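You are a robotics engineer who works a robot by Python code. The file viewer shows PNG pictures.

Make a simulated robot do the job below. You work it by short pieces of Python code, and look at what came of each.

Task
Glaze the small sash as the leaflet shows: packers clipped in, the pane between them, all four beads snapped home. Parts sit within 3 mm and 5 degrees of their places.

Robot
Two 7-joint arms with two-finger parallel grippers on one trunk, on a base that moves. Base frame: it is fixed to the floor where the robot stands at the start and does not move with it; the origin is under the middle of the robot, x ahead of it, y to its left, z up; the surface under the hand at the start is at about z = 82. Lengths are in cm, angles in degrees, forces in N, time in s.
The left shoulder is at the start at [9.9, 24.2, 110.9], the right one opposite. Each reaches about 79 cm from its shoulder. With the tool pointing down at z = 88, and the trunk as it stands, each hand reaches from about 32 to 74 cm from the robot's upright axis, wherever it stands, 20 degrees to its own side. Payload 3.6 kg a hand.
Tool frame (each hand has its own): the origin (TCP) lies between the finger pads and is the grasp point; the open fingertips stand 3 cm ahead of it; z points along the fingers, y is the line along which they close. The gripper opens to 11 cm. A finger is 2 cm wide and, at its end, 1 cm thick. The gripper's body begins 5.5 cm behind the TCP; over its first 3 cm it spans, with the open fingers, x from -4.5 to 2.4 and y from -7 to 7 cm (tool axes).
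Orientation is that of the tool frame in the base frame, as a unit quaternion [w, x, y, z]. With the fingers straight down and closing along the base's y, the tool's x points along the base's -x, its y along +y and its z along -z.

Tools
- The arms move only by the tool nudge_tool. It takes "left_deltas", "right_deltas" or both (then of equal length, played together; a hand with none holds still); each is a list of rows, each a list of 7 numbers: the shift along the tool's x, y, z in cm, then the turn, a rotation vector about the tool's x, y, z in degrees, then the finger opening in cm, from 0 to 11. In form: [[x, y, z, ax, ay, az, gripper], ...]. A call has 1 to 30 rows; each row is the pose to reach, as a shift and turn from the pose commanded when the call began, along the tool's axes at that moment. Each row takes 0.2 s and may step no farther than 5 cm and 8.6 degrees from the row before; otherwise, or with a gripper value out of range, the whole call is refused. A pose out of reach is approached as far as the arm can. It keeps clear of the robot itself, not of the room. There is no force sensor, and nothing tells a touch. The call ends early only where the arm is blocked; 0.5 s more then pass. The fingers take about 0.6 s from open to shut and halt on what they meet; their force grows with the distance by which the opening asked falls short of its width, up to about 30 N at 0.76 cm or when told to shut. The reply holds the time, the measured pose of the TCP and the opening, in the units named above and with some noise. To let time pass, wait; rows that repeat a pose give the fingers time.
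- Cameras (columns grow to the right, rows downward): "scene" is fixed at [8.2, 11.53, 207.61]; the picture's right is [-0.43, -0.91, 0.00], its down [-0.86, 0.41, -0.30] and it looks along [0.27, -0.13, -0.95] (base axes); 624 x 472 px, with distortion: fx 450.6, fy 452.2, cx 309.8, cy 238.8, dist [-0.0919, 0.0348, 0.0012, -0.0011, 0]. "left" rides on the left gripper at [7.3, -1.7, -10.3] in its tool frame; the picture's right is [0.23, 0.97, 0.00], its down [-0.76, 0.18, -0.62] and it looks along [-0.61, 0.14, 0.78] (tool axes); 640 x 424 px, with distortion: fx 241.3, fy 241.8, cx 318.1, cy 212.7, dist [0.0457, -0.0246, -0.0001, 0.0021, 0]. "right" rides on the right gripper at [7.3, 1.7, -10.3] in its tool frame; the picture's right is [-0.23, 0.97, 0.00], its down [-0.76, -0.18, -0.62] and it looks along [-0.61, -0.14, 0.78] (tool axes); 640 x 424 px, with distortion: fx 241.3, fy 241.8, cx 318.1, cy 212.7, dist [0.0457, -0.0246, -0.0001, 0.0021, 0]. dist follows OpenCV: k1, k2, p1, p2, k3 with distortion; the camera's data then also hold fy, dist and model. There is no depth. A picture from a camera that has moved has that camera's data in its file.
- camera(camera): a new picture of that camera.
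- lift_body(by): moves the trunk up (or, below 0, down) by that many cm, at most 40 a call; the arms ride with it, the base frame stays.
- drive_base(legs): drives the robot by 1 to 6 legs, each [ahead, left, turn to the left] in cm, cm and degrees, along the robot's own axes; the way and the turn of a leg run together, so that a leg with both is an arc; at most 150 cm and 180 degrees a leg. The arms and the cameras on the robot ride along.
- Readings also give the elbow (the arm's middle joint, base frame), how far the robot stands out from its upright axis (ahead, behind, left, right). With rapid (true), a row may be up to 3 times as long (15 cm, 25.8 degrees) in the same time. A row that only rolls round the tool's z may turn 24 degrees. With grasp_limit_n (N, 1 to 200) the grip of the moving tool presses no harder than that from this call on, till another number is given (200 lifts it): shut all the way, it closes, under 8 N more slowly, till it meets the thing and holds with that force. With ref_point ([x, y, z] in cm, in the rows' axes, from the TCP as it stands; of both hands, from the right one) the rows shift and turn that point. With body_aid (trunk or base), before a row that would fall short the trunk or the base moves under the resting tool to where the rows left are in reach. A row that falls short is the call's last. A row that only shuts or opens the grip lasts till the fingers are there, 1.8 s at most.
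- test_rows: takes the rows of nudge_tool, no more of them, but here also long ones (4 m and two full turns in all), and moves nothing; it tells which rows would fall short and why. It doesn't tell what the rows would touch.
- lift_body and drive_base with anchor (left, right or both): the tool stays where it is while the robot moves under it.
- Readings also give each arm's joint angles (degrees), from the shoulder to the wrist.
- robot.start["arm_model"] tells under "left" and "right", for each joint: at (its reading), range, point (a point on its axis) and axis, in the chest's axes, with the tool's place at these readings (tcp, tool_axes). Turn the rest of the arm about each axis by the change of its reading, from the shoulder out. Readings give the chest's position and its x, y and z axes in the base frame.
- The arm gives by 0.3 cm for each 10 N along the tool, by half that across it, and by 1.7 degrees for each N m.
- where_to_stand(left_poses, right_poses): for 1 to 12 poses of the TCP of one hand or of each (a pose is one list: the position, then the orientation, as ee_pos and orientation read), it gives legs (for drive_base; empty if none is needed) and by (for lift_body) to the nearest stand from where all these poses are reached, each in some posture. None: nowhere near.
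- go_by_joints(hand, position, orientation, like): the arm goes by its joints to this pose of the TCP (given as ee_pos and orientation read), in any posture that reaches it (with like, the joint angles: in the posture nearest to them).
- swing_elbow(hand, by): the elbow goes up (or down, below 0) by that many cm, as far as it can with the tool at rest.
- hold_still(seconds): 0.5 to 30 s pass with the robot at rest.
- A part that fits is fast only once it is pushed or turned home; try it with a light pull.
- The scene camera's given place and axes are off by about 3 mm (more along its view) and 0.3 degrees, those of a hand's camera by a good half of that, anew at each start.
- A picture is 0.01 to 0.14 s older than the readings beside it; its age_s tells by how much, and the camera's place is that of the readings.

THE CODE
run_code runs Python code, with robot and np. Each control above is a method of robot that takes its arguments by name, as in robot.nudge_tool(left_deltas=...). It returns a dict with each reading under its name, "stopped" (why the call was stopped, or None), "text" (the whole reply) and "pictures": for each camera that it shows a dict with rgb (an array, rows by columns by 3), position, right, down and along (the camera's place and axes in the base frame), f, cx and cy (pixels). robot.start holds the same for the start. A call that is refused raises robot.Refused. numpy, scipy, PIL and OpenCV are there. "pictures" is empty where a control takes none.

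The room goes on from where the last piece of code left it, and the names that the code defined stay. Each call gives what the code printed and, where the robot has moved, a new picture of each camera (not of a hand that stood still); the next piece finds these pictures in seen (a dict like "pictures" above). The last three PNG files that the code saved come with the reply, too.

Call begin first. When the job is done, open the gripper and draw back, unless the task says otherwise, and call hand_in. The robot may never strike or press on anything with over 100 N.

Request:
begin()

```text
The code runs in /workdir/runs/start0.
time_s: 0.0
left_ee_pos: [46.33, 24.67, 112.97]
left_orientation: [0.0, -0.001, 1.0, -0.001]
left_width: 11.01
left_joint angles: [144.1, 48.6, -104.8, 102.7, 163.9, -125.3, 97.4]
left_elbow: [27.34, 45.96, 125.09]
right_ee_pos: [38.47, -14.49, 116.33]
right_orientation: [0.0, 0.0, 1.0, -0.001]
right_width: 10.99
right_joint angles: [144.0, 38.1, -90.7, 110.9, -94.5, 125.5, -147.7]
right_elbow: [29.76, -41.23, 128.09]
trunk travel left (down, up): [-22.6, 53.7]
robot x, y, heading: [0.02, 0.2, 0.2]
stands out: [51.8, 27.5, 52.9, 47.1]
chest position: [8.11, 0.04, 111.27]
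chest axes: [[0.975, 0.0, -0.2223], [0.0, 1.0, 0.0], [0.2223, 0.0, 0.975]]
at 0 s; pictures: scene, right, left
```

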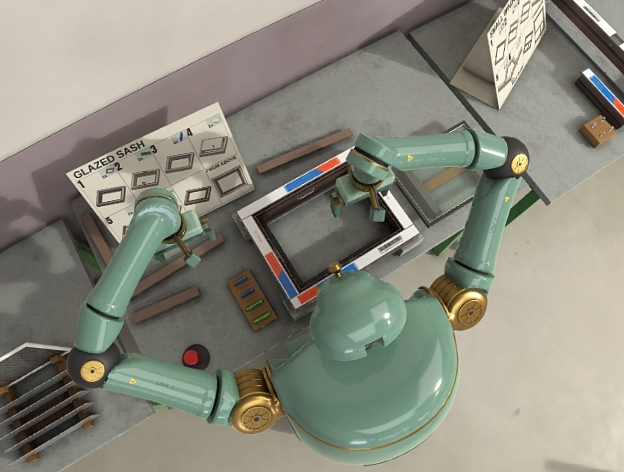

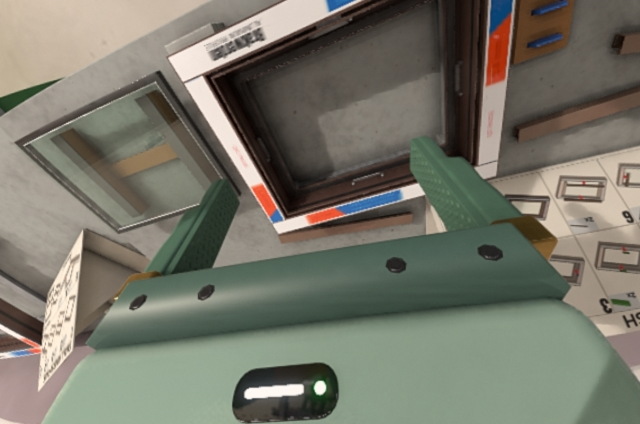

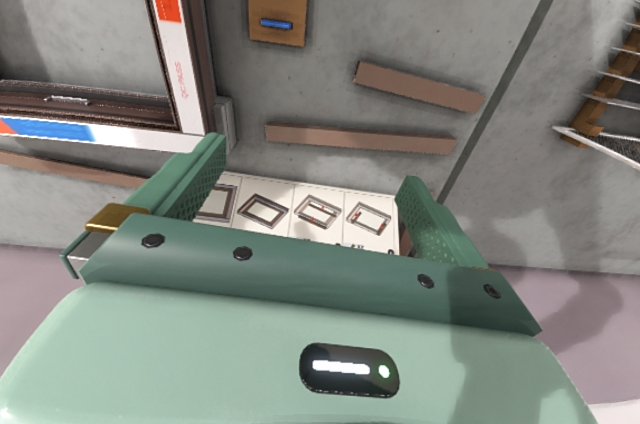

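```python
import numpy as np, cv2, time
from PIL import Image
print(robot.start.keys())
for k,v in robot.start.items():
    if k not in('pictures','text'): print(k,v)
for k,p in robot.start['pictures'].items():
    print(k,{a:b for a,b in p.items() if a!='rgb'})
im=robot.start['pictures']['scene']['rgb']
Image.fromarray(im).resize((624*2,472*2),Image.LANCZOS).save('s.png')
Image.fromarray(im[90:260,50:270]).resize((220*6,170*6),Image.LANCZOS).save('s2.png')
Image.fromarray(im[110:350,210:500]).resize((290*5,240*5),Image.LANCZOS).save('s3.png')
```

```text
dict_keys(['stopped', 'text', 'time_s', 'left_ee_pos', 'left_orientation', 'left_width', 'left_joint angles', 'left_elbow', 'right_ee_pos', 'right_orientation', 'right_width', 'right_joint angles', 'right_elbow', 'trunk travel left (down, up)', 'robot x, y, heading', 'stands out', 'chest position', 'chest axes', 'pictures', 'arm_model'])
stopped None
time_s 0.0
left_ee_pos [46.33, 24.67, 112.97]
left_orientation [0.0, -0.001, 1.0, -0.001]
left_width 11.01
left_joint angles [144.1, 48.6, -104.8, 102.7, 163.9, -125.3, 97.4]
left_elbow [27.34, 45.96, 125.09]
right_ee_pos [38.47, -14.49, 116.33]
right_orientation [0.0, 0.0, 1.0, -0.001]
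right_width 10.99
right_joint angles [144.0, 38.1, -90.7, 110.9, -94.5, 125.5, -147.7]
right_elbow [29.76, -41.23, 128.09]
trunk travel left (down, up) [-22.6, 53.7]
robot x, y, heading [0.02, 0.2, 0.2]
stands out [51.8, 27.5, 52.9, 47.1]
chest position [8.11, 0.04, 111.27]
chest axes [[0.975, 0.0, -0.2223], [0.0, 1.0, 0.0], [0.2223, 0.0, 0.975]]
arm_model {'left': {'at': [144.14, 48.58, -104.82, 102.68, 163.86, -125.29, 97.45], 'range': [[-66.0, 170.0], [-23.0, 147.0], [-147.0, 147.0], [2.0, 144.0], [-164.0, 164.0], [-164.0, 164.0], [-172.0, 172.0]], 'point': [[1.93, 17.36, 0.02], [1.93, 24.17, 0.02], [5.56, 31.18, 5.04], [15.86, 45.7, 18.03], [22.26, 40.15, 22.69], [32.66, 24.71, 28.75], [33.89, 24.7, 23.39]], 'axis': [[0.0, -1.0, 0.0], [-0.8108, 0.0, 0.5853], [-0.3873, -0.7498, -0.5365], [0.6716, 0.1693, -0.7214], [-0.5313, 0.7886, -0.3095], [-0.9486, 0.1114, 0.2961], [-0.2229, 0.0003, 0.9748]], 'slides': [False, False, False, False, False, False, False], 'tcp': [36.9, 24.7, 10.23], 'tool_axes': [[-0.9748, -0.0012, -0.2229], [-0.0011, 1.0, -0.0006], [0.2229, -0.0003, -0.9748]]}, 'right': {'at': [144.05, 38.07, -90.74, 110.92, -94.53, 125.5, -147.68], 'range': [[-66.0, 170.0], [-23.0, 147.0], [-147.0, 147.0], [2.0, 144.0], [-164.0, 164.0], [-164.0, 164.0], [-172.0, 172.0]], 'point': [[1.93, -17.37, 0.02], [1.93, -24.18, 0.01], [6.25, -29.95, 5.98], [17.43, -41.12, 21.34], [20.76, -33.18, 25.72], [24.33, -14.46, 30.26], [25.55, -14.46, 24.9]], 'axis': [[0.0, -1.0, 0.0], [0.8098, 0.0, -0.5867], [0.4618, -0.6167, 0.6375], [-0.8051, 0.0101, 0.593], [0.1827, 0.9555, 0.2317], [-0.3406, 0.7318, -0.5903], [0.2218, 0.0002, -0.9751]], 'slides': [False, False, False, False, False, False, False], 'tcp': [28.55, -14.46, 11.73], 'tool_axes': [[-0.9751, -0.0001, -0.2218], [-0.0002, 1.0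, 0.0001], [0.2218, 0.0002, -0.9751]]}}
scene {'position': array([  8.2 ,  11.53, 207.61]), 'right': array([-0.4252, -0.9051,  0.    ]), 'down': array([-0.8633,  0.4056, -0.3002]), 'along': array([ 0.2717, -0.1277, -0.9539]), 'f': 450.6, 'cx': 309.8, 'cy': 238.8, 'fy': 452.2, 'dist': array([-0.0919,  0.0348,  0.0012, -0.0011,  0.    ]), 'model': 'radial', 'age_s': 0.09}
right {'position': array([ 31.22, -12.75, 126.54]), 'right': array([0.2275, 0.9738, 0.    ]), 'down': array([ 0.7619, -0.178 ,  0.6228]), 'along': array([ 0.6065, -0.1417, -0.7824]), 'f': 241.3, 'cx': 318.1, 'cy': 212.7, 'fy': 241.8, 'dist': array([ 0.0457, -0.0246, -0.0001,  0.0021,  0.    ]), 'model': 'radial', 'age_s': 0.1}
left {'position': array([ 39.07,  23.01, 123.42]), 'right': array([-2.281e-01,  9.737e-01,  6.000e-04]), 'down': array([0.7612, 0.178 , 0.6236]), 'along': array([ 0.607 ,  0.1427, -0.7818]), 'f': 241.3, 'cx': 318.1, 'cy': 212.7, 'fy': 241.8, 'dist': array([ 0.0457, -0.0246, -0.0001,  0.0021,  0.    ]), 'model': 'radial', 'age_s': 0.097}
at 0 s; pictures: s.png, s2.png, s3.png
```

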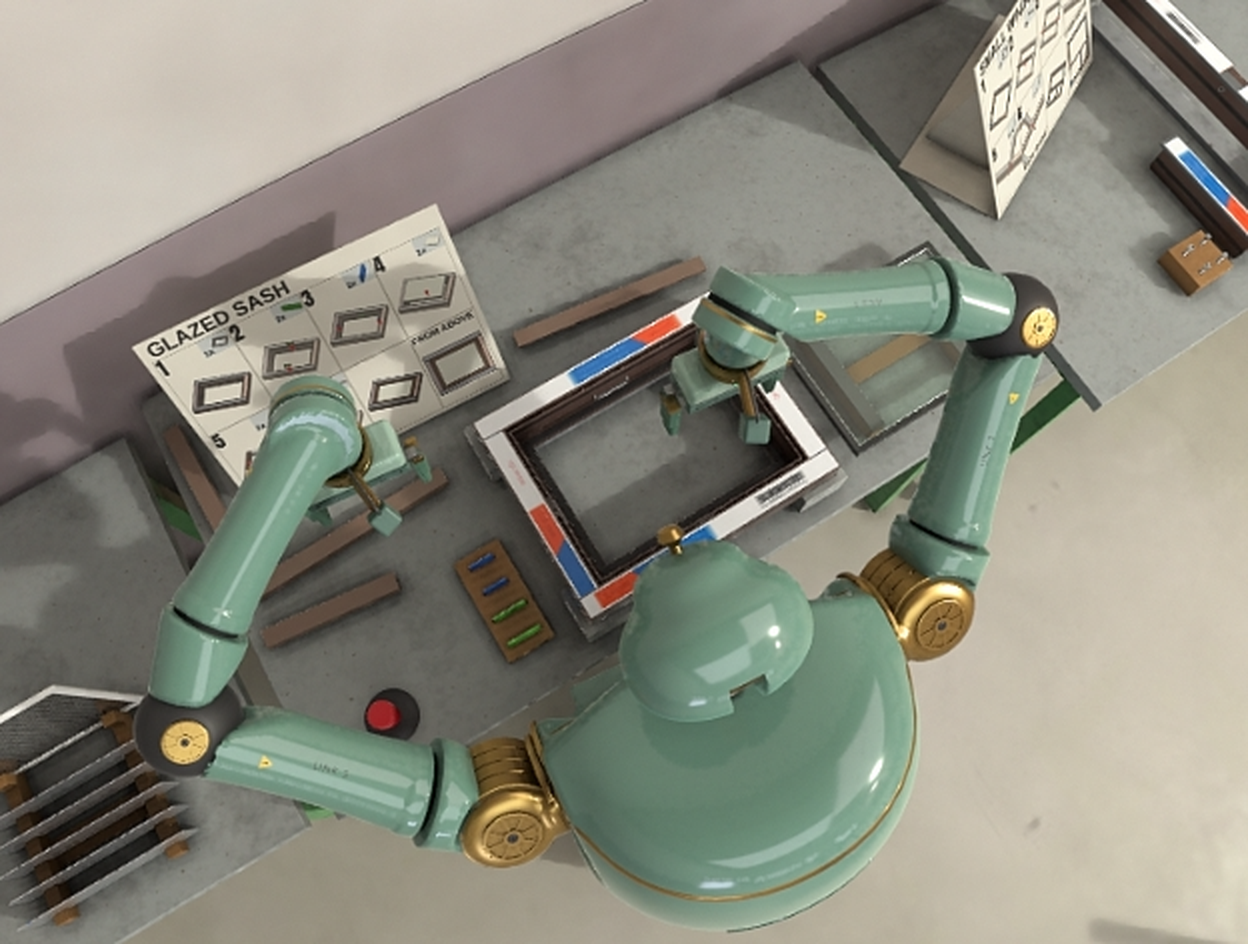

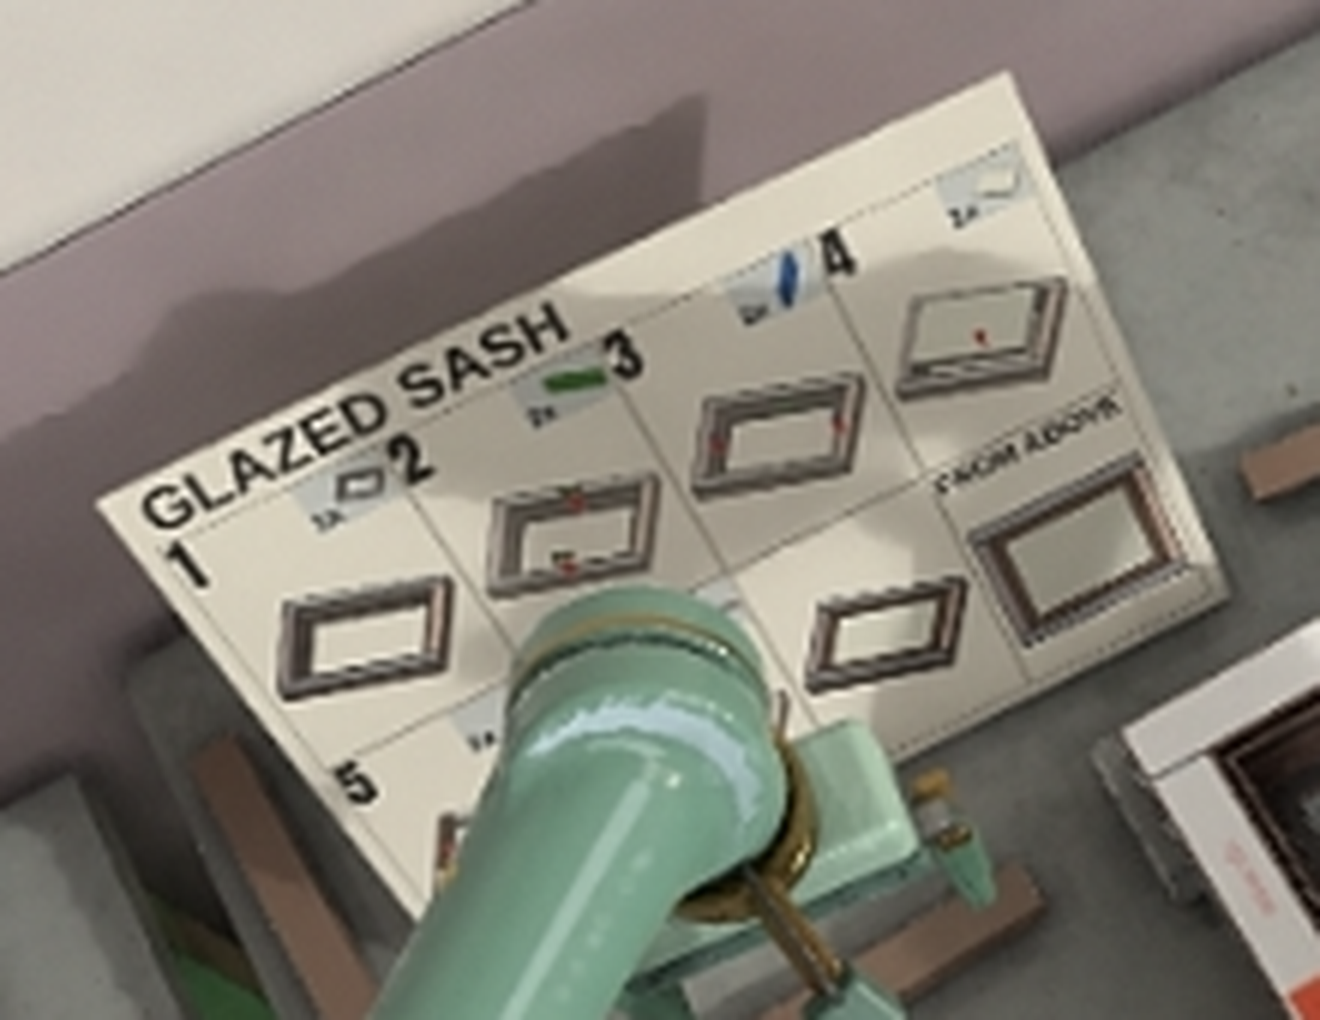

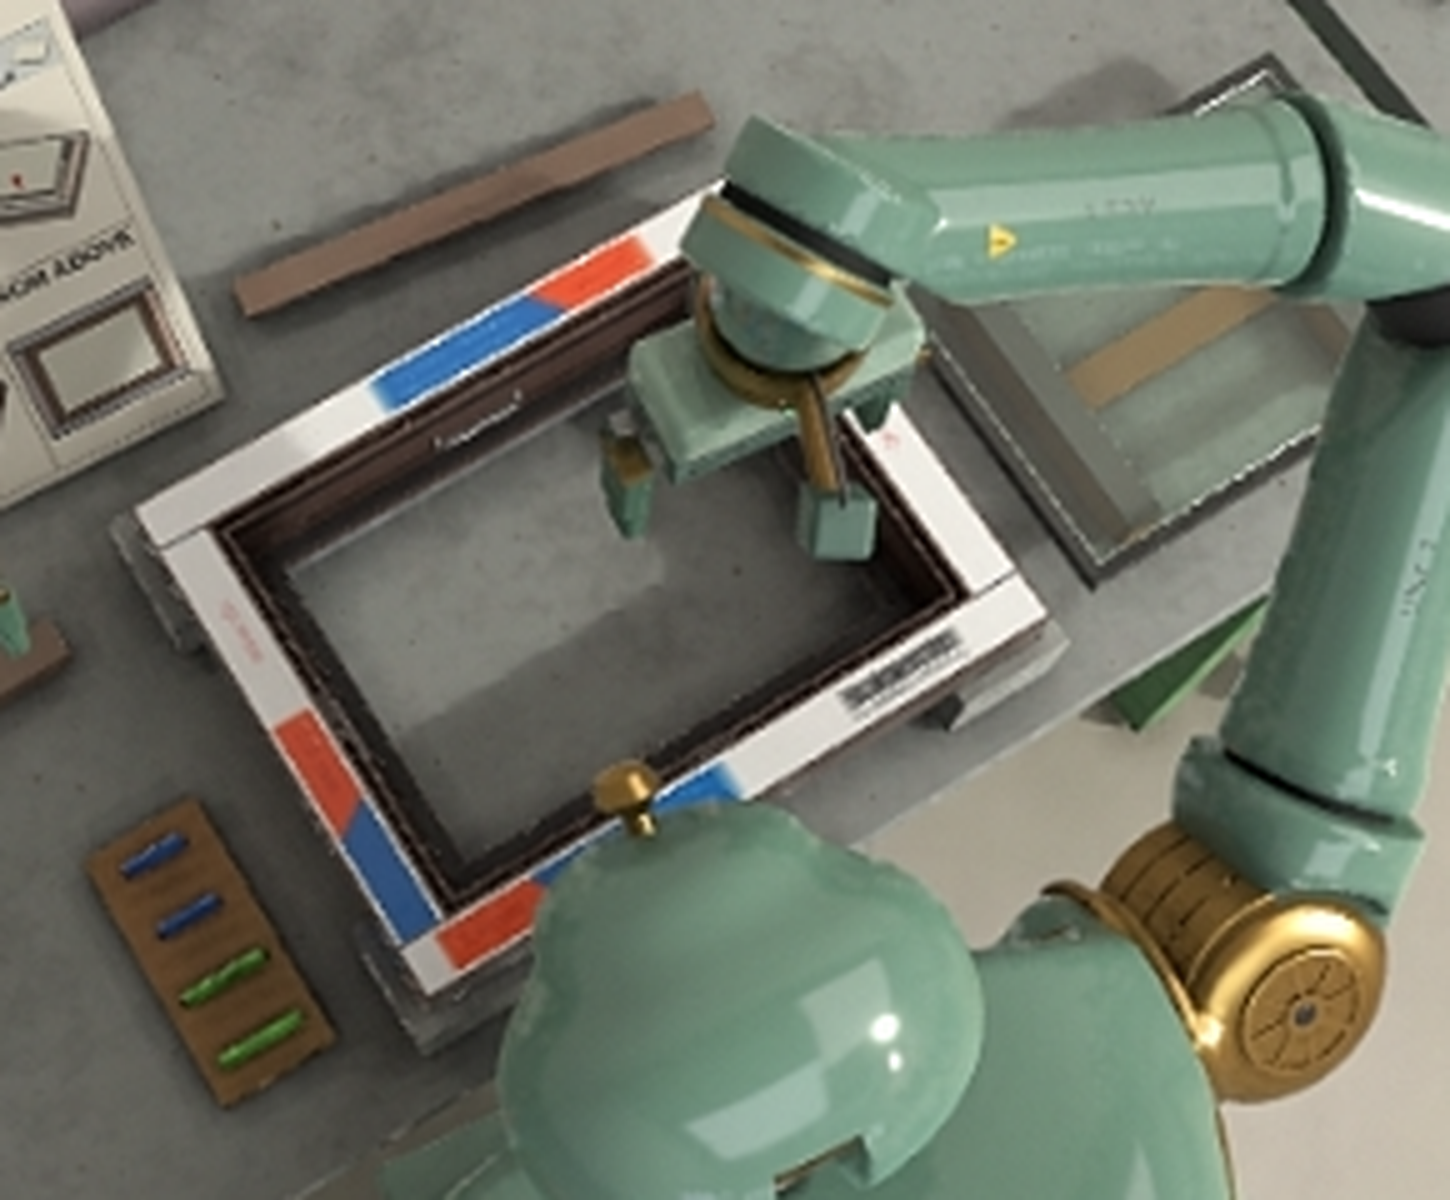

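```python
lib = r'''
import numpy as np, cv2, time, pickle
from PIL import Image, ImageDraw
from scipy.spatial.transform import Rotation as Rot
from scipy.optimize import least_squares
np.set_printoptions(precision=2,suppress=True,linewidth=160)
def q2R(q): return Rot.from_quat([q[1],q[2],q[3],q[0]]).as_matrix()
def R2q(R):
    q=Rot.from_matrix(R).as_quat(); return [q[3],q[0],q[1],q[2]]
def Kof(p): return np.array([[p['f'],0,p['cx']],[0,p.get('fy',p['f']),p['cy']],[0,0,1.]])
def camR(p):
    M=np.array([p['right'],p['down'],p['along']]).T
    u,s,vt=np.linalg.svd(M); return u@vt
def ray(p,uv):
    uv=np.array(uv,float).reshape(-1,1,2)
    n=cv2.undistortPointsIter(uv,Kof(p),np.array(p['dist'],float),None,None,(3,50,1e-9)).reshape(-1,2)
    d=np.c_[n,np.ones(len(n))]@camR(p).T
    return d/np.linalg.norm(d,axis=1,keepdims=True)
def onz(p,uv,z):
    d=ray(p,uv); t=(z-p['position'][2])/d[:,2]
    return np.squeeze(p['position']+d*t[:,None])
def proj(p,X):
    X=np.array(X,float).reshape(-1,3)
    Xc=(X-p['position'])@camR(p)
    x=Xc[:,0]/Xc[:,2];y=Xc[:,1]/Xc[:,2]
    k1,k2,p1,p2,k3=p['dist']; r2=x*x+y*y
    s=1+k1*r2+k2*r2*r2+k3*r2**3
    xd=x*s+2*p1*x*y+p2*(r2+2*x*x); yd=y*s+p1*(r2+2*y*y)+2*p2*x*y
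    uv=np.c_[p['f']*xd+p['cx'],p.get('fy',p['f'])*yd+p['cy']]
    uv[(Xc[:,2]<=0)|(r2>3.6)]=-1e4
    return uv
def tri(obs):
    A=np.zeros((3,3));b=np.zeros(3)
    for p,uv in obs:
        d=ray(p,uv)[0];M=np.eye(3)-np.outer(d,d);A+=M;b+=M@p['position']
    X=np.linalg.solve(A,b)
    return X,[np.round(proj(p,X)[0]-uv,1) for p,uv in obs]
def crop(p,box,s,name,grid=20,gain=1.0,pts=None,gamma=1.0):
    im=p['rgb'] if isinstance(p,dict) else p
    x0,y0,x1,y1=box
    a=np.clip(255*(im[y0:y1,x0:x1]/255.*gain)**gamma,0,255).astype(np.uint8)
    I=Image.fromarray(a).resize((int(a.shape[1]*s),int(a.shape[0]*s)),Image.BICUBIC)
    D=ImageDraw.Draw(I)
    if grid:
        for x in range((x0//grid+1)*grid,x1,grid):
            X=(x-x0+.5)*s; D.line([X,0,X,8],fill=(255,255,0)); D.text((X+2,8),str(x),fill=(255,255,0))
        for y in range((y0//grid+1)*grid,y1,grid):
            Y=(y-y0+.5)*s; D.line([0,Y,8,Y],fill=(255,255,0)); D.text((10,Y-5),str(y),fill=(255,255,0))
    if pts is not None:
        for u,v in np.array(pts).reshape(-1,2):
            X=(u-x0+.5)*s;Y=(v-y0+.5)*s
            D.ellipse([X-2,Y-2,X+2,Y+2],outline=(255,0,255))
    if name: I.save(name)
    return I
def planeview(p,o,ex,ey,rx,ry,s,name=None,gain=1.0,gamma=1.0,grid=1,pts=None):
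    # picture right = ex, picture down = ey ; rx, ry ranges in cm; s px/cm
    o=np.array(o,float);ex=np.array(ex,float);ey=np.array(ey,float)
    W=int(abs(rx[1]-rx[0])*s);H=int(abs(ry[1]-ry[0])*s)
    a=rx[0]+(np.arange(W)+.5)/s*np.sign(rx[1]-rx[0]); b=ry[0]+(np.arange(H)+.5)/s*np.sign(ry[1]-ry[0])
    A,B=np.meshgrid(a,b)
    X=o+A[...,None]*ex+B[...,None]*ey
    uv=proj(p,X.reshape(-1,3)).reshape(H,W,2).astype(np.float32)
    im=cv2.remap(p['rgb'],uv[...,0],uv[...,1],cv2.INTER_CUBIC)
    im=np.clip(255*(im/255.*gain)**gamma,0,255).astype(np.uint8)
    I=Image.fromarray(im);D=ImageDraw.Draw(I)
    if grid:
        for v in np.arange(np.ceil(min(rx)/grid)*grid,max(rx),grid):
            X=abs(v-rx[0])*s; D.line([X,0,X,8],fill=(255,255,0)); D.line([X,H-8,X,H],fill=(255,255,0));D.text((X+2,8),'%g'%round(v,2),fill=(255,255,0))
        for v in np.arange(np.ceil(min(ry)/grid)*grid,max(ry),grid):
            Y=abs(v-ry[0])*s; D.line([0,Y,8,Y],fill=(255,255,0));D.line([W-8,Y,W,Y],fill=(255,255,0)); D.text((10,Y-5),'%g'%round(v,2),fill=(255,255,0))
    if pts is not None:
        for u,v in np.array(pts).reshape(-1,2):
            X=(u-rx[0])*s*np.sign(rx[1]-rx[0]);Y=(v-ry[0])*s*np.sign(ry[1]-ry[0])
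            D.ellipse([X-2,Y-2,X+2,Y+2],outline=(255,0,255))
    if name: I.save(name)
    return I
def top(p,z,xr,yr,s,name=None,**k):
    # map view: up = +x, left = +y.  labels: top = y, side = x
    return planeview(p,[0,0,z],[0,1,0],[1,0,0],(yr[1],yr[0]),(xr[1],xr[0]),s,name,**k)
R0=np.diag([-1.,1,-1])
def Rz(a): return Rot.from_euler('z',a,degrees=True).as_matrix()
def Ry(a): return Rot.from_euler('y',a,degrees=True).as_matrix()
def Rx(a): return Rot.from_euler('x',a,degrees=True).as_matrix()
def ori(yaw=0,pitch=0,roll=0):
    # pitch>0: fingers point forward (away from camera side)
    return Rz(yaw)@Ry(-pitch)@Rx(roll)@R0
def hstack(ims,name):
    H=max(i.size[1] for i in ims);W=sum(i.size[0]+4 for i in ims)
    I=Image.new('RGB',(W,H));x=0
    for i in ims: I.paste(i,(x,0));x+=i.size[0]+4
    I.save(name);return I
def vstack(ims,name):
    W=max(i.size[0] for i in ims);H=sum(i.size[1]+4 for i in ims)
    I=Image.new('RGB',(W,H));x=0
    for i in ims: I.paste(i,(0,x));x+=i.size[1]+4
    I.save(name);return I
'''
open('lib.py','w').write(lib); exec(lib)
S0=robot.start['pictures']
top(S0['scene'],83,(10,85),(-65,65),11,'t.png',grid=5)
print(robot.start['text'])
print(onz(S0['scene'],[[219,102],[66,173],[255,190]],82))
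```

```text
time_s: 0.0
left_ee_pos: [46.33, 24.67, 112.97]
left_orientation: [0.0, -0.001, 1.0, -0.001]
left_width: 11.01
left_joint angles: [144.1, 48.6, -104.8, 102.7, 163.9, -125.3, 97.4]
left_elbow: [27.34, 45.96, 125.09]
right_ee_pos: [38.47, -14.49, 116.33]
right_orientation: [0.0, 0.0, 1.0, -0.001]
right_width: 10.99
right_joint angles: [144.0, 38.1, -90.7, 110.9, -94.5, 125.5, -147.7]
right_elbow: [29.76, -41.23, 128.09]
trunk travel left (down, up): [-22.6, 53.7]
robot x, y, heading: [0.02, 0.2, 0.2]
stands out: [51.8, 27.5, 52.9, 47.1]
chest position: [8.11, 0.04, 111.27]
chest axes: [[0.975, 0.0, -0.2223], [0.0, 1.0, 0.0], [0.2223, 0.0, 0.975]]
[[98.98  1.7  82.  ]
 [96.23 54.91 82.  ]
 [65.04  3.18 82.  ]]
at 0 s; pictures: t.png
```

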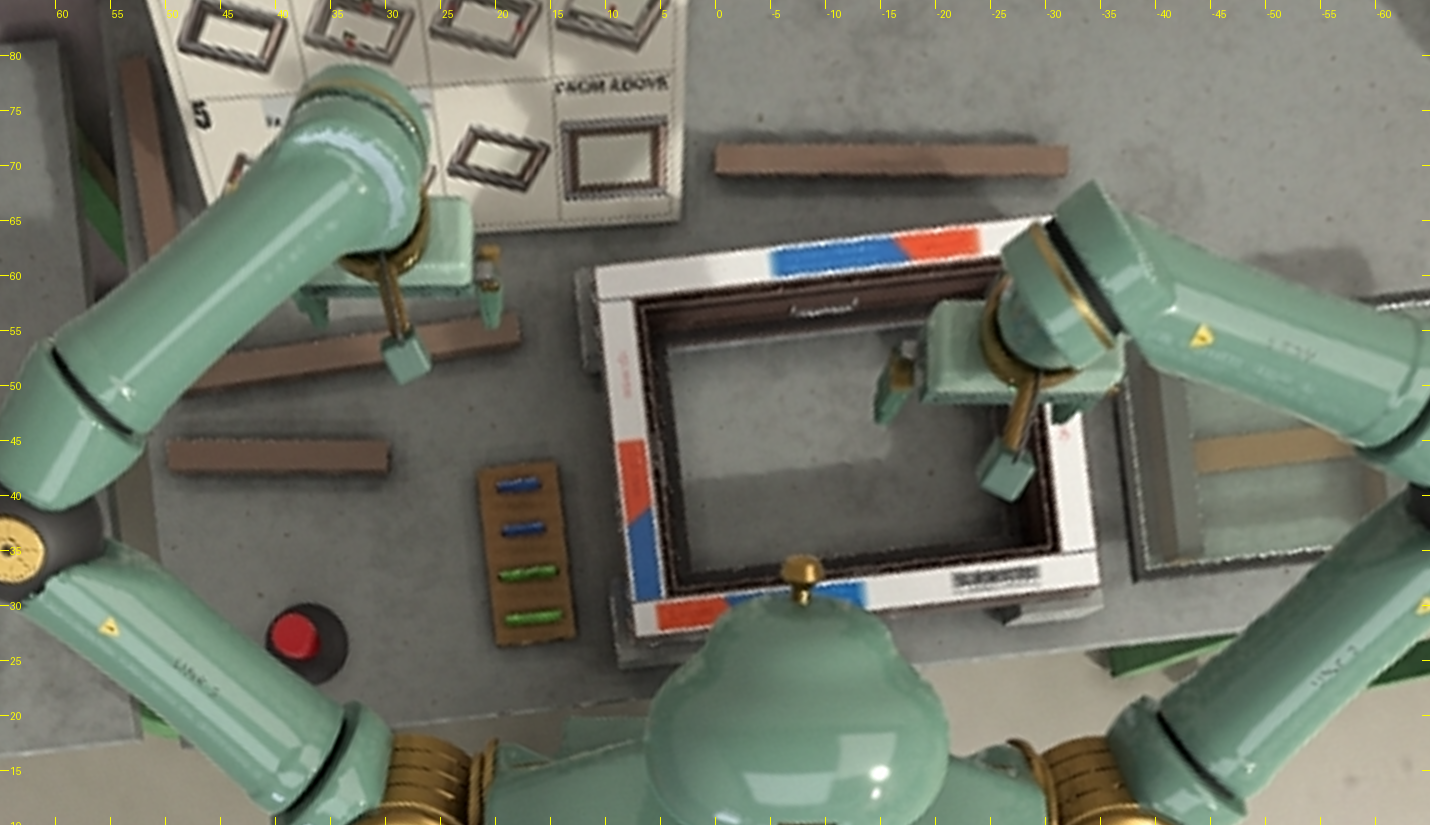

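```python
lib2 = r'''
ST={'last':robot.start,'cmd':{},'grip':{'left':11.,'right':11.}}
def meas(h,r=None):
    r=r or ST['last']; return np.array(r[h+'_ee_pos'],float),q2R(r[h+'_orientation'])
def sync(h): ST['cmd'][h]=meas(h)
sync('left');sync('right')
def mkrows(h,wps,vs=2.5,va=6.0):
    p0,Rc=ST['cmd'][h]; g=ST['grip'][h]
    rows=[];pp,Rp=p0,Rc;poses=[]
    for w in wps:
        p=pp if w[0] is None else np.array(w[0],float); R=Rp if w[1] is None else w[1]
        g2=g if (len(w)<3 or w[2] is None) else w[2]
        rv=Rot.from_matrix(Rp.T@R).as_rotvec()
        n=max(1,int(np.ceil(np.linalg.norm(p-pp)/vs-1e-6)),int(np.ceil(np.degrees(np.linalg.norm(rv))/va-1e-6)))
        for i in range(1,n+1):
            t=i/n; poses.append((pp+(p-pp)*t,Rp@Rot.from_rotvec(rv*t).as_matrix(),g+(g2-g)*t if n>1 else g2))
        pp,Rp,g=p,R,g2
    return poses
def torows(base,poses):
    p0,Rc=base
    return [[float(v) for v in list(Rc.T@(p-p0))+list(Rot.from_matrix(Rc.T@R).as_rotvec(degrees=True))+[min(11,max(0,g))]] for p,R,g in poses]
def path(h,wps,vs=2.5,va=6.0,quiet=False,**kw):
    poses=mkrows(h,wps,vs,va)
    for i in range(0,len(poses),24):
        ch=poses[i:i+24]
        r=robot.nudge_tool(**{h+'_deltas':torows(ST['cmd'][h],ch)},**kw)
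        ST['last']=r; ST['cmd'][h]=(ch[-1][0],ch[-1][1]); ST['grip'][h]=ch[-1][2]
        if r['stopped']:
            print('STOPPED',r['stopped']); print(r['text']); sync(h); raise RuntimeError('stopped')
    if not quiet: rep(h)
    return r
def rep(h):
    p,R=meas(h);pc,Rc=ST['cmd'][h]
    print(h,'t',ST['last']['time_s'],'pos',p,'err',p-pc,'rot err',Rot.from_matrix(R@Rc.T).as_rotvec(degrees=True),'w',ST['last'][h+'_width'])
def go(h,p=None,R=None,g=None,**kw): return path(h,[(p,R,g)],**kw)
def rel(h,d,**kw): return go(h,ST['cmd'][h][0]+np.array(d,float),**kw)
def test(h,wps):
    p0,Rc=ST['cmd'][h]
    poses=mkrows(h,wps,vs=12,va=30)
    r=robot.test_rows(**{h+'_deltas':torows(ST['cmd'][h],poses)})
    print(r['text']); return r
PICS={}
def snap(c,name=None):
    r=robot.camera(camera=c); p=r['pictures'][c]
    if c!='scene' and (c+'_ee_pos') in r:
        p['tcp']=meas(c,r); p['w']=r[c+'_width']
    p['cam']=c
    if name: PICS[name]=p
    return p
'''
open('lib2.py','w').write(lib2); exec(lib2)
test('left',[([53,24.5,109],ori(0,40))])
```

```text
every row is in reach
at 0 s; pictures: scene
```

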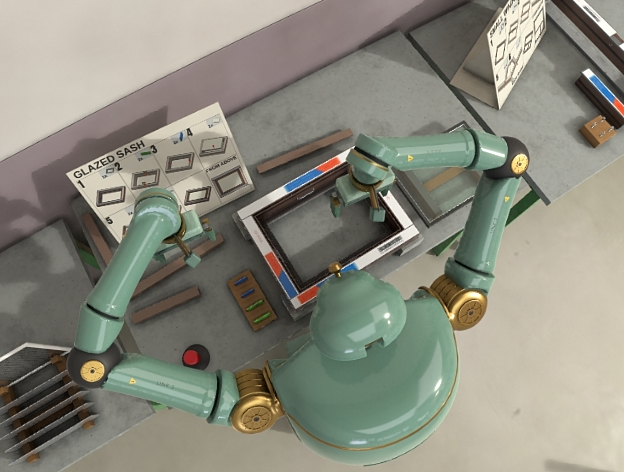

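```python
r=go('left',[55,24.5,109],ori(0,40))
print(r['text'])
p=snap('left','leaf1'); print(p.keys())
o=np.array([64.5,24.5,82]);up=np.array([15.8,0,24.3]);up/=np.linalg.norm(up)
planeview(p,o,[0,-1,0],-up,(-25,25),(-31,2),28,'l.png',grid=0)
```

```text
left t 1.9 pos [ 54.92  24.67 109.16] err [-0.08  0.17  0.16] rot err [-0.07  0.01 -0.15] w 11.01
time_s: 1.9
left_ee_pos: [54.92, 24.67, 109.16]
left_orientation: [0.342, 0.001, 0.94, -0.001]
left_width: 11.01
left_joint angles: [126.2, 57.3, -92.3, 119.8, 103.1, -96.3, 93.2]
left_elbow: [27.94, 49.08, 118.62]
right_ee_pos: [38.5, -14.46, 116.34]
right_orientation: [0.0, 0.0, 1.0, -0.001]
right_width: 10.99
right_joint angles: [144.0, 38.0, -90.8, 110.8, -94.5, 125.5, -147.7]
right_elbow: [29.76, -41.23, 128.09]
left joints allow a turn about the tool's z of: [270.0, -80.0]
trunk travel left (down, up): [-22.6, 53.7]
robot x, y, heading: [0.02, 0.2, 0.2]
stands out: [57.7, 27.5, 55.2, 47.1]
chest position: [8.1, 0.05, 111.27]
chest axes: [[0.975, 0.0, -0.2222], [0.0, 1.0, -0.0001], [0.2222, 0.0001, 0.975]]
dict_keys(['position', 'right', 'down', 'along', 'f', 'cx', 'cy', 'fy', 'dist', 'model', 'age_s', 'rgb', 'cam'])
at 2 s; pictures: scene, left, l.png
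```

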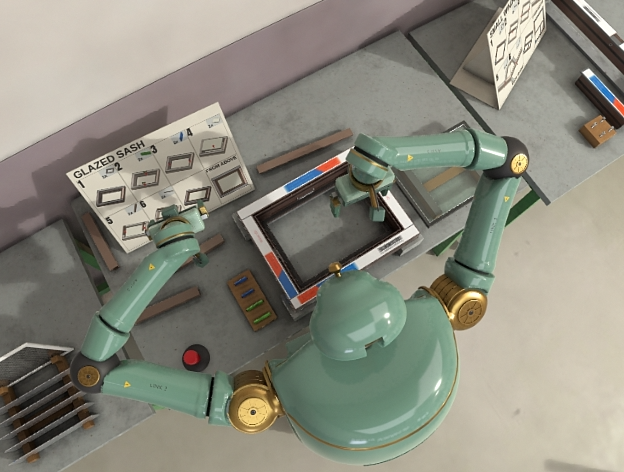

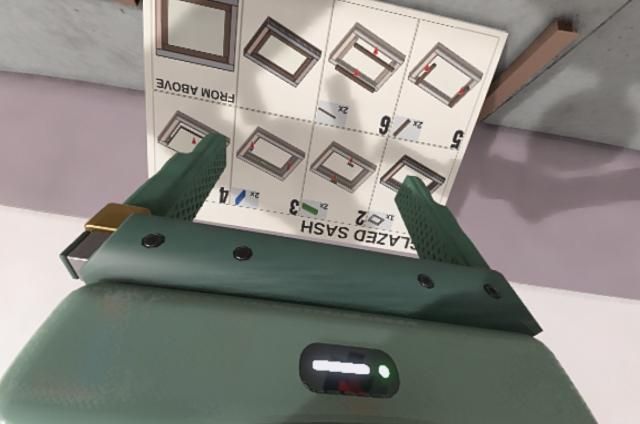

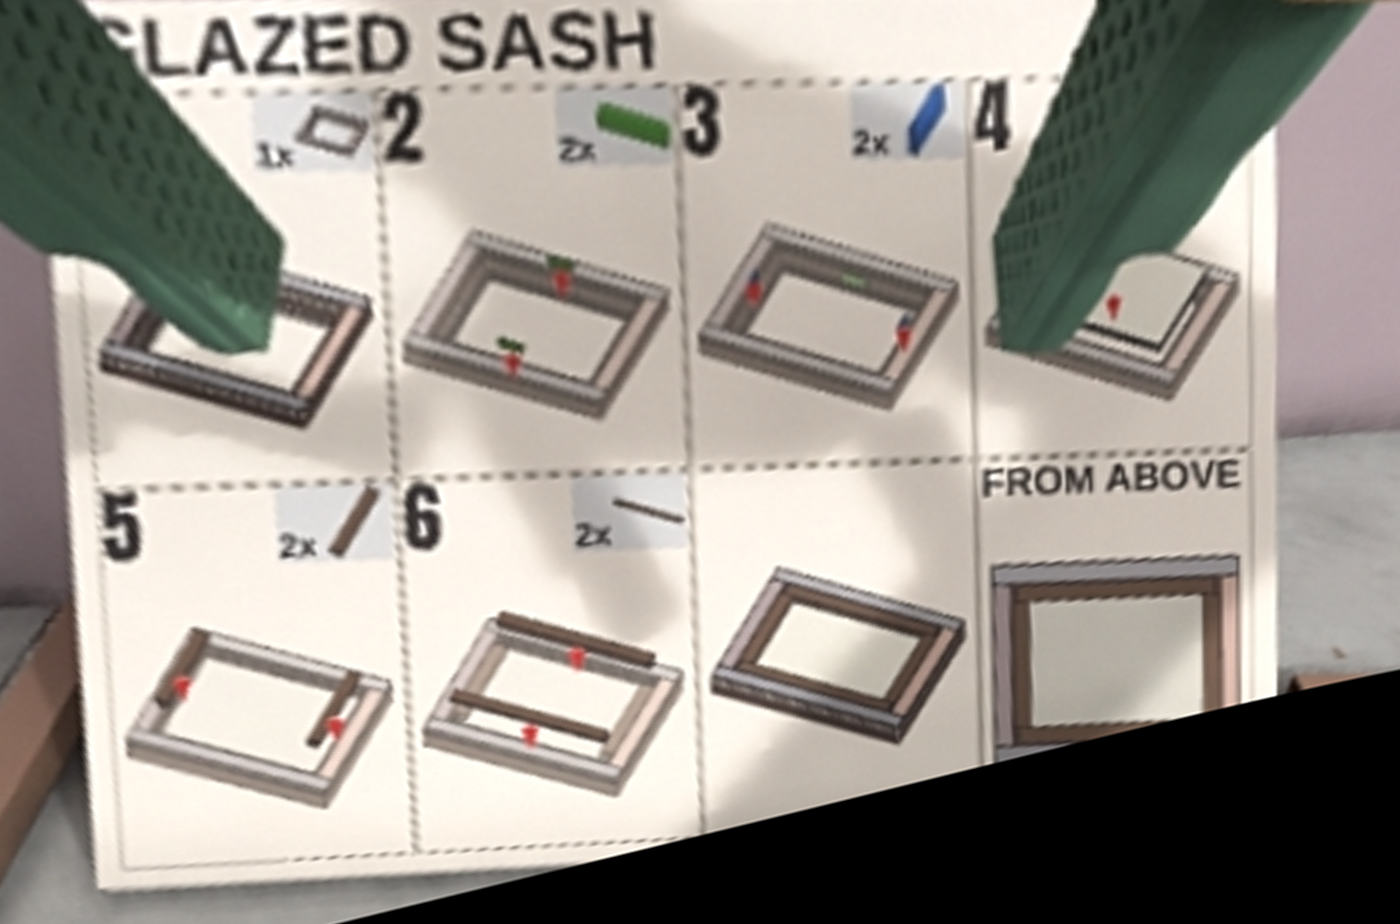

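```python
ps=snap('scene','sc1'); pl=PICS['leaf1']
a=crop(ps,(50,90,270,270),5,None); b=crop(pl,(120,0,540,260),2.5,None)
a.save('a.png');b.save('b.png')
r=robot.camera(camera='left'); print(r.keys())
```

```text
dict_keys(['stopped', 'text', 'taken', 'pictures'])
at 2 s; pictures: a.png, b.png
```

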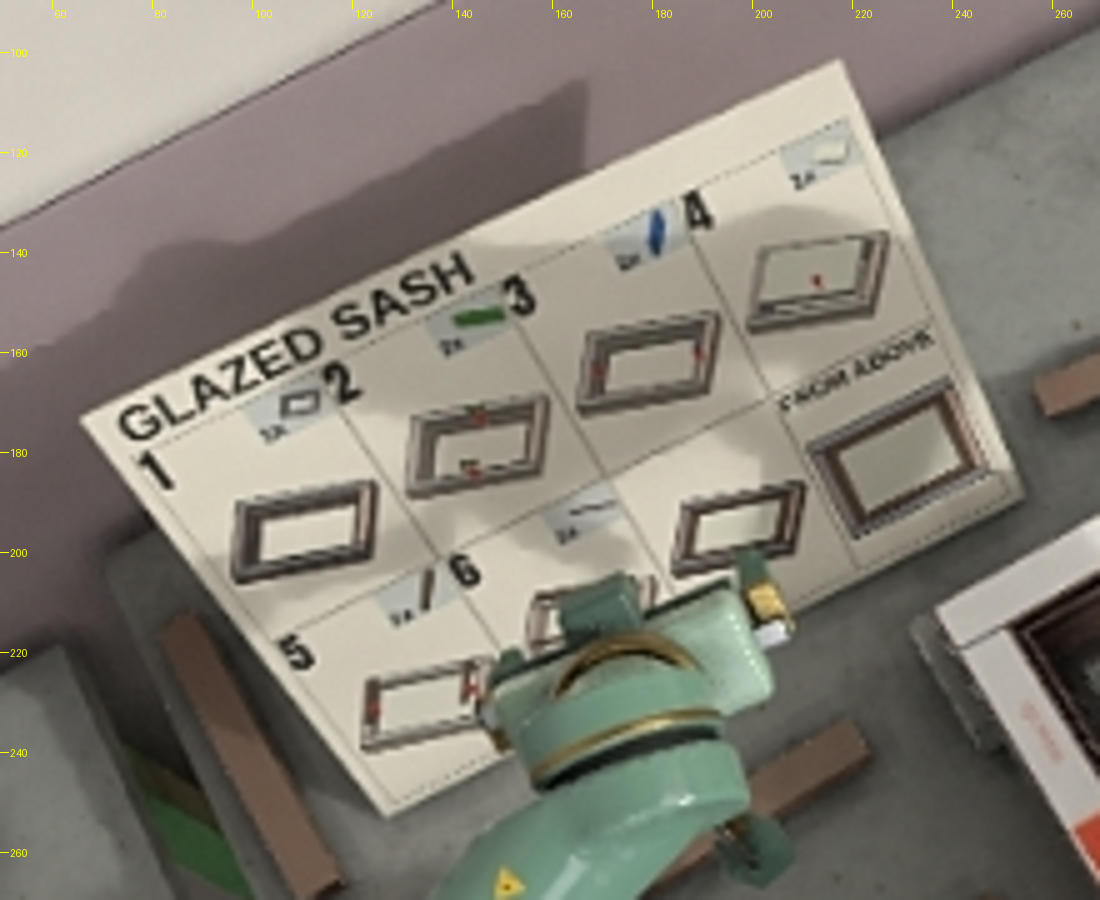

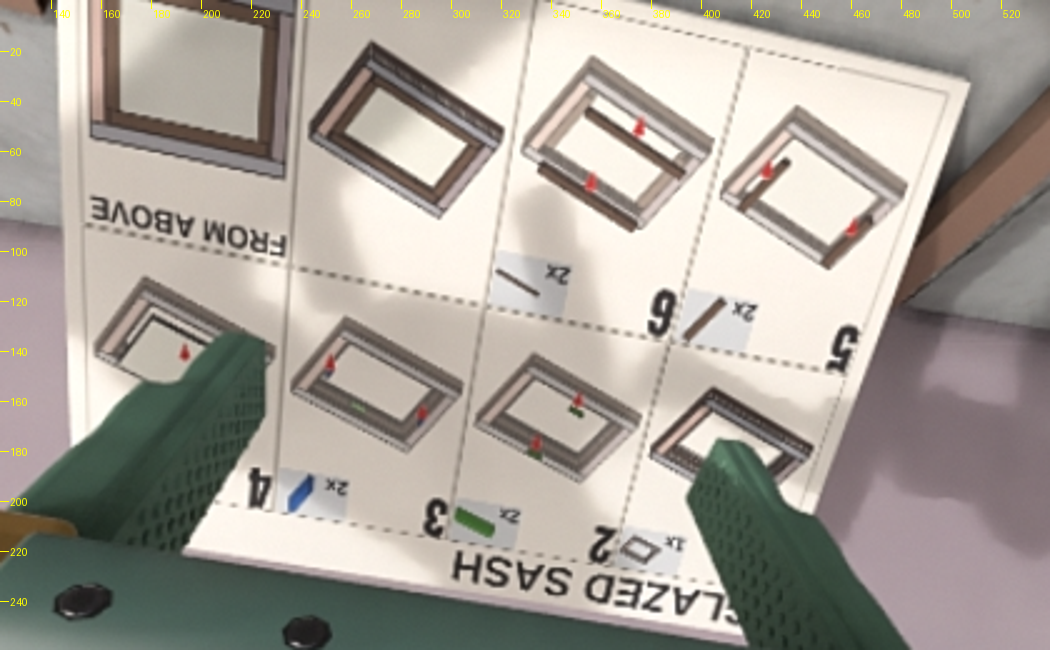

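```python
def cp(box,s,X,Y): return np.array([box[0]+X/s-.5,box[1]+Y/s-.5])
A=lambda X,Y:cp((50,90),5,X,Y); B=lambda X,Y:cp((120,0),2.5,X,Y)
P=[]
for a,b in [((388,817),(969,84)),((478,318),(475,521)),((656,232),(301,494)),((816,281),(185,352)),((428,589),(705,318)),((300,404),(640,548))]:
    X,e=tri([(ps,A(*a)),(pl,B(*b))]);print(X,e);P.append(X)
P=np.array(P);c=P.mean(0);n=np.linalg.svd(P-c)[2][2];n*=np.sign(n[2]);print(c,n)
LEAF=(c,n)
```

```text
[62.53 44.57 83.35] [array([ 0.1, -0.9]), array([ 2.6, -1.8])]
[ 76.64  26.54 104.64] [array([-0.3,  0.2]), array([-0.6, -0.2])]
[ 77.33  16.52 104.74] [array([-0.8,  0.1]), array([-1.5, -0.6])]
[74.51  9.85 99.03] [array([-0.8, -0.1]), array([-1.7, -1.2])]
[69.23 35.87 93.68] [array([-0.1,  0.1]), array([-0.3,  0. ])]
[ 76.05  36.45 104.57] [array([-0.1,  0.1]), array([-0.2, -0. ])]
[72.72 28.3  98.34] [-0.85 -0.06  0.52]
at 2 s; pictures: none, as the robot has not moved
```

```python
c,n=LEAF
ex=np.cross([0,0,1],n);ex/=np.linalg.norm(ex); ey=np.cross(ex,n); 
if ey[2]>0: ey=-ey
print(ex,ey)
ims=[]
for i,(pos,pit) in enumerate([([64.5,22,103.5],50),([64.5,11,103.5],50),([64.5,11,100.5],35)]):
    R=ori(3,pit); tip=np.array(pos)+3*R[:,2]; print('clear',(tip-c)@n)
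    if (tip-c)@n<4.5: pos=np.array(pos)+n*(4.5-(tip-c)@n)
    go('left',pos,R)
    p=snap('left','leafc%d'%i)
    Image.fromarray(p['rgb'][:260][::-1,::-1]).resize((1600,650),Image.BICUBIC).save('l%d.png'%i)
```

```text
[ 0.07 -1.    0.  ] [-0.52 -0.04 -0.86]
clear 7.095054632247596
left t 3.5 pos [ 64.55  22.15 103.5 ] err [0.05 0.15 0.  ] rot err [ 0.09 -0.05  0.07] w 11.01
clear 7.746507521055514
left t 5.1 pos [ 64.54  11.11 103.59] err [0.04 0.11 0.09] rot err [ 0.04 -0.21  0.18] w 11.01
clear 6.412213689783626
left t 6.5 pos [ 64.65  11.03 100.61] err [0.15 0.03 0.11] rot err [ 0.13 -0.42  0.04] w 11.01
at 7 s; pictures: scene, left, l0.png, l1.png, l2.png
```

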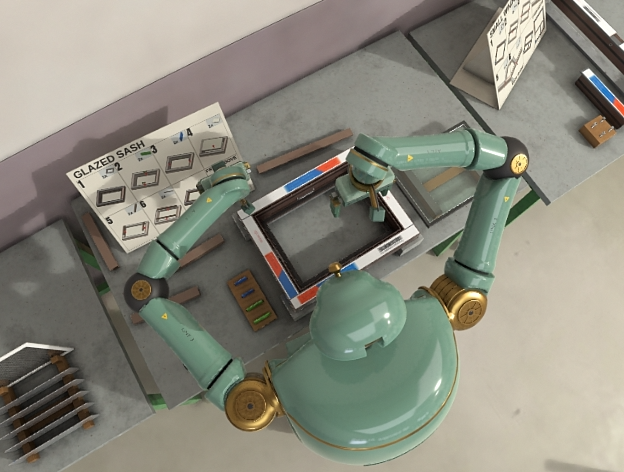

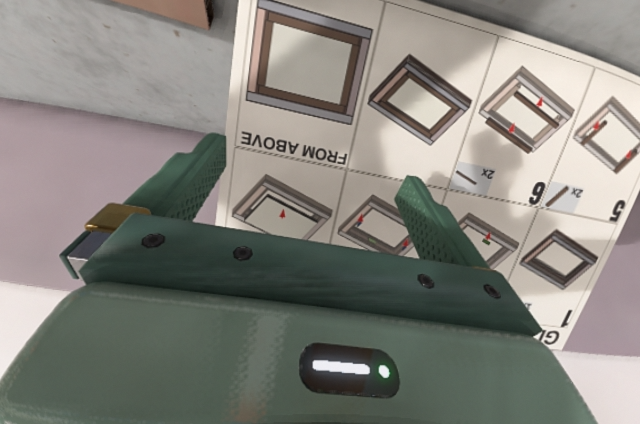

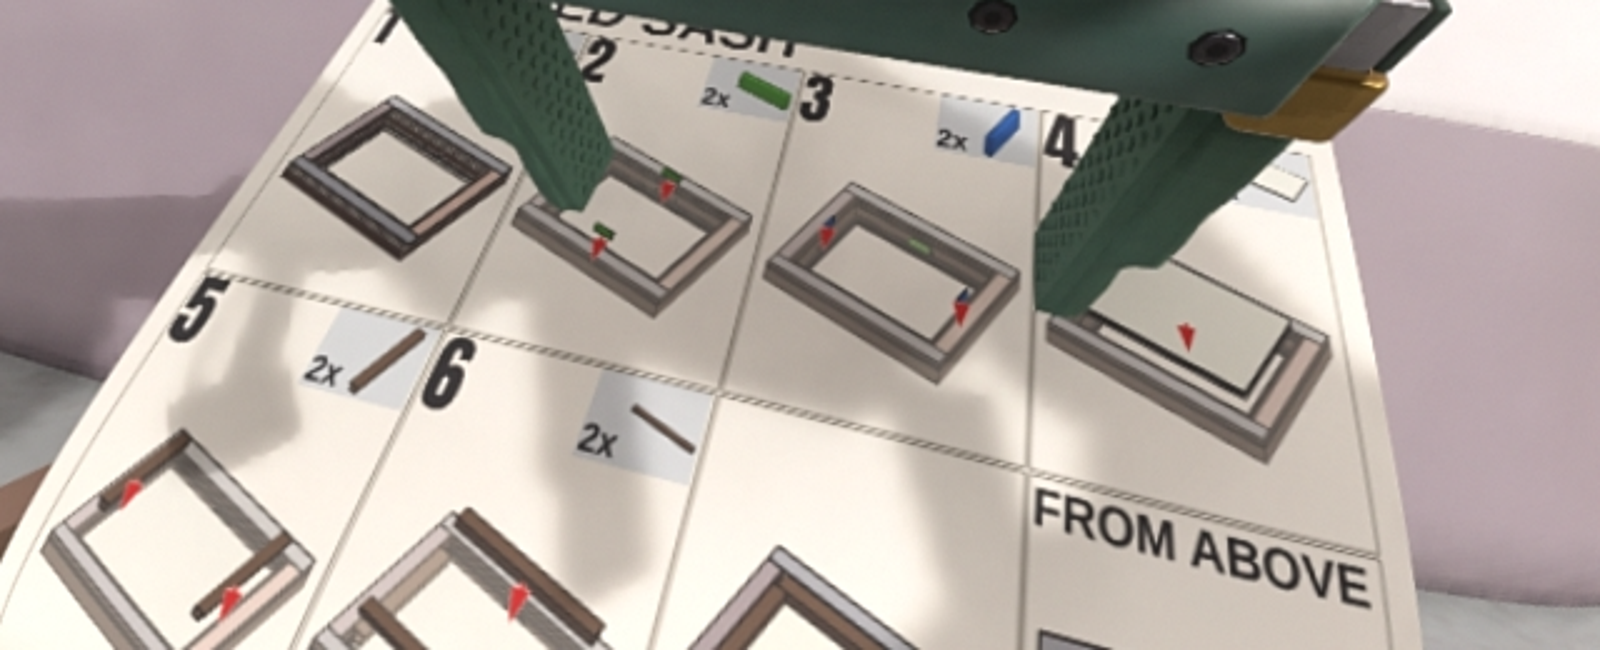

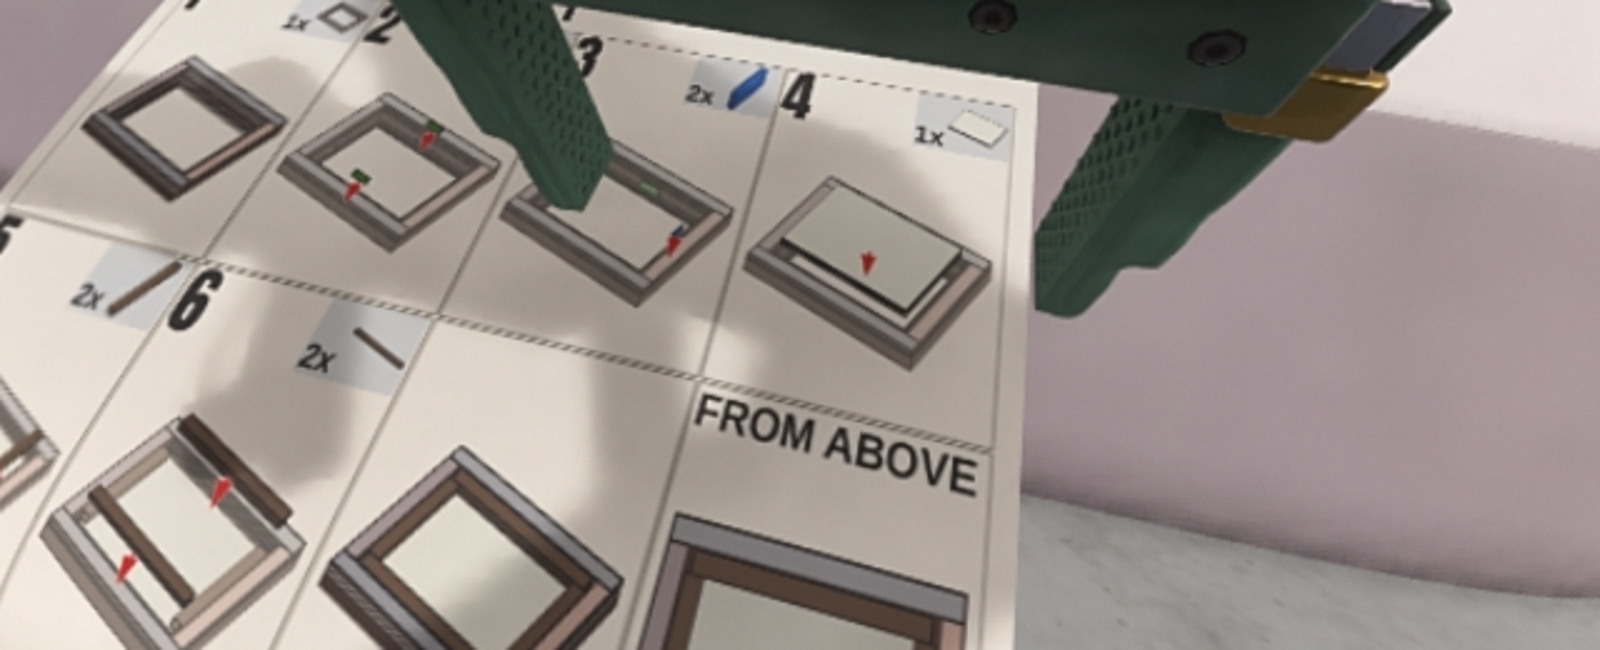

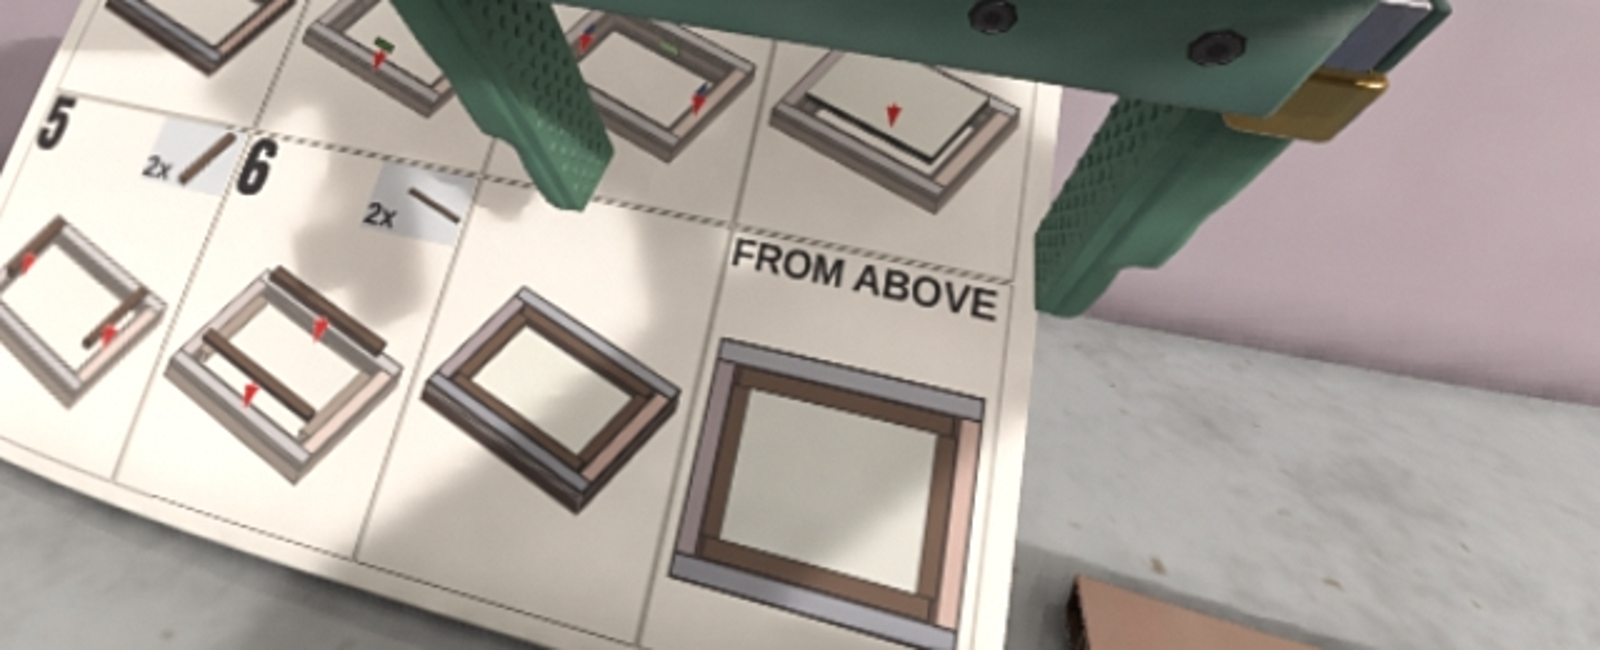

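```python
go('left',[52,15,106],ori(0,10))
test('left',[([35,20,100],ori(0,0))])
go('left',[35,20,100],ori(0,0))
p=snap('left','rack1')
test('right',[([38,-48,108],ori(0,0))])
go('right',[38,-48,108],ori(0,0))
p2=snap('right','pane1')
crop(p,(0,0,640,260),2.4,'a.png',grid=40);crop(p2,(0,0,640,260),2.4,'b.png',grid=40)
ps=snap('scene','sc2');top(ps,86,(20,80),(-70,55),12,'t.png',grid=5)
```

```text
left t 8.9 pos [ 51.93  15.04 106.11] err [-0.07  0.04  0.11] rot err [0.   0.13 0.  ] w 11.01
every row is in reach
left t 11.0 pos [34.85 19.95 99.94] err [-0.15 -0.05 -0.06] rot err [ 0.23 -0.34 -0.11] w 11.01
right hand would fall short: row 2, 3 (row 2: joint 1, 7 at its end (1 is at the shoulder); short by 6.2 cm and 0.0 degrees; another posture of the arm reaches the last pose; with body_aid the robot looks for a place from which the rows are in reach)
right t 13.0 pos [ 38.4  -31.07 111.91] err [ 0.4  16.93  3.91] rot err [ 0.   -0.23 -0.34] w 10.99
at 13 s; pictures: scene, right, left, a.png, b.png, t.png
```

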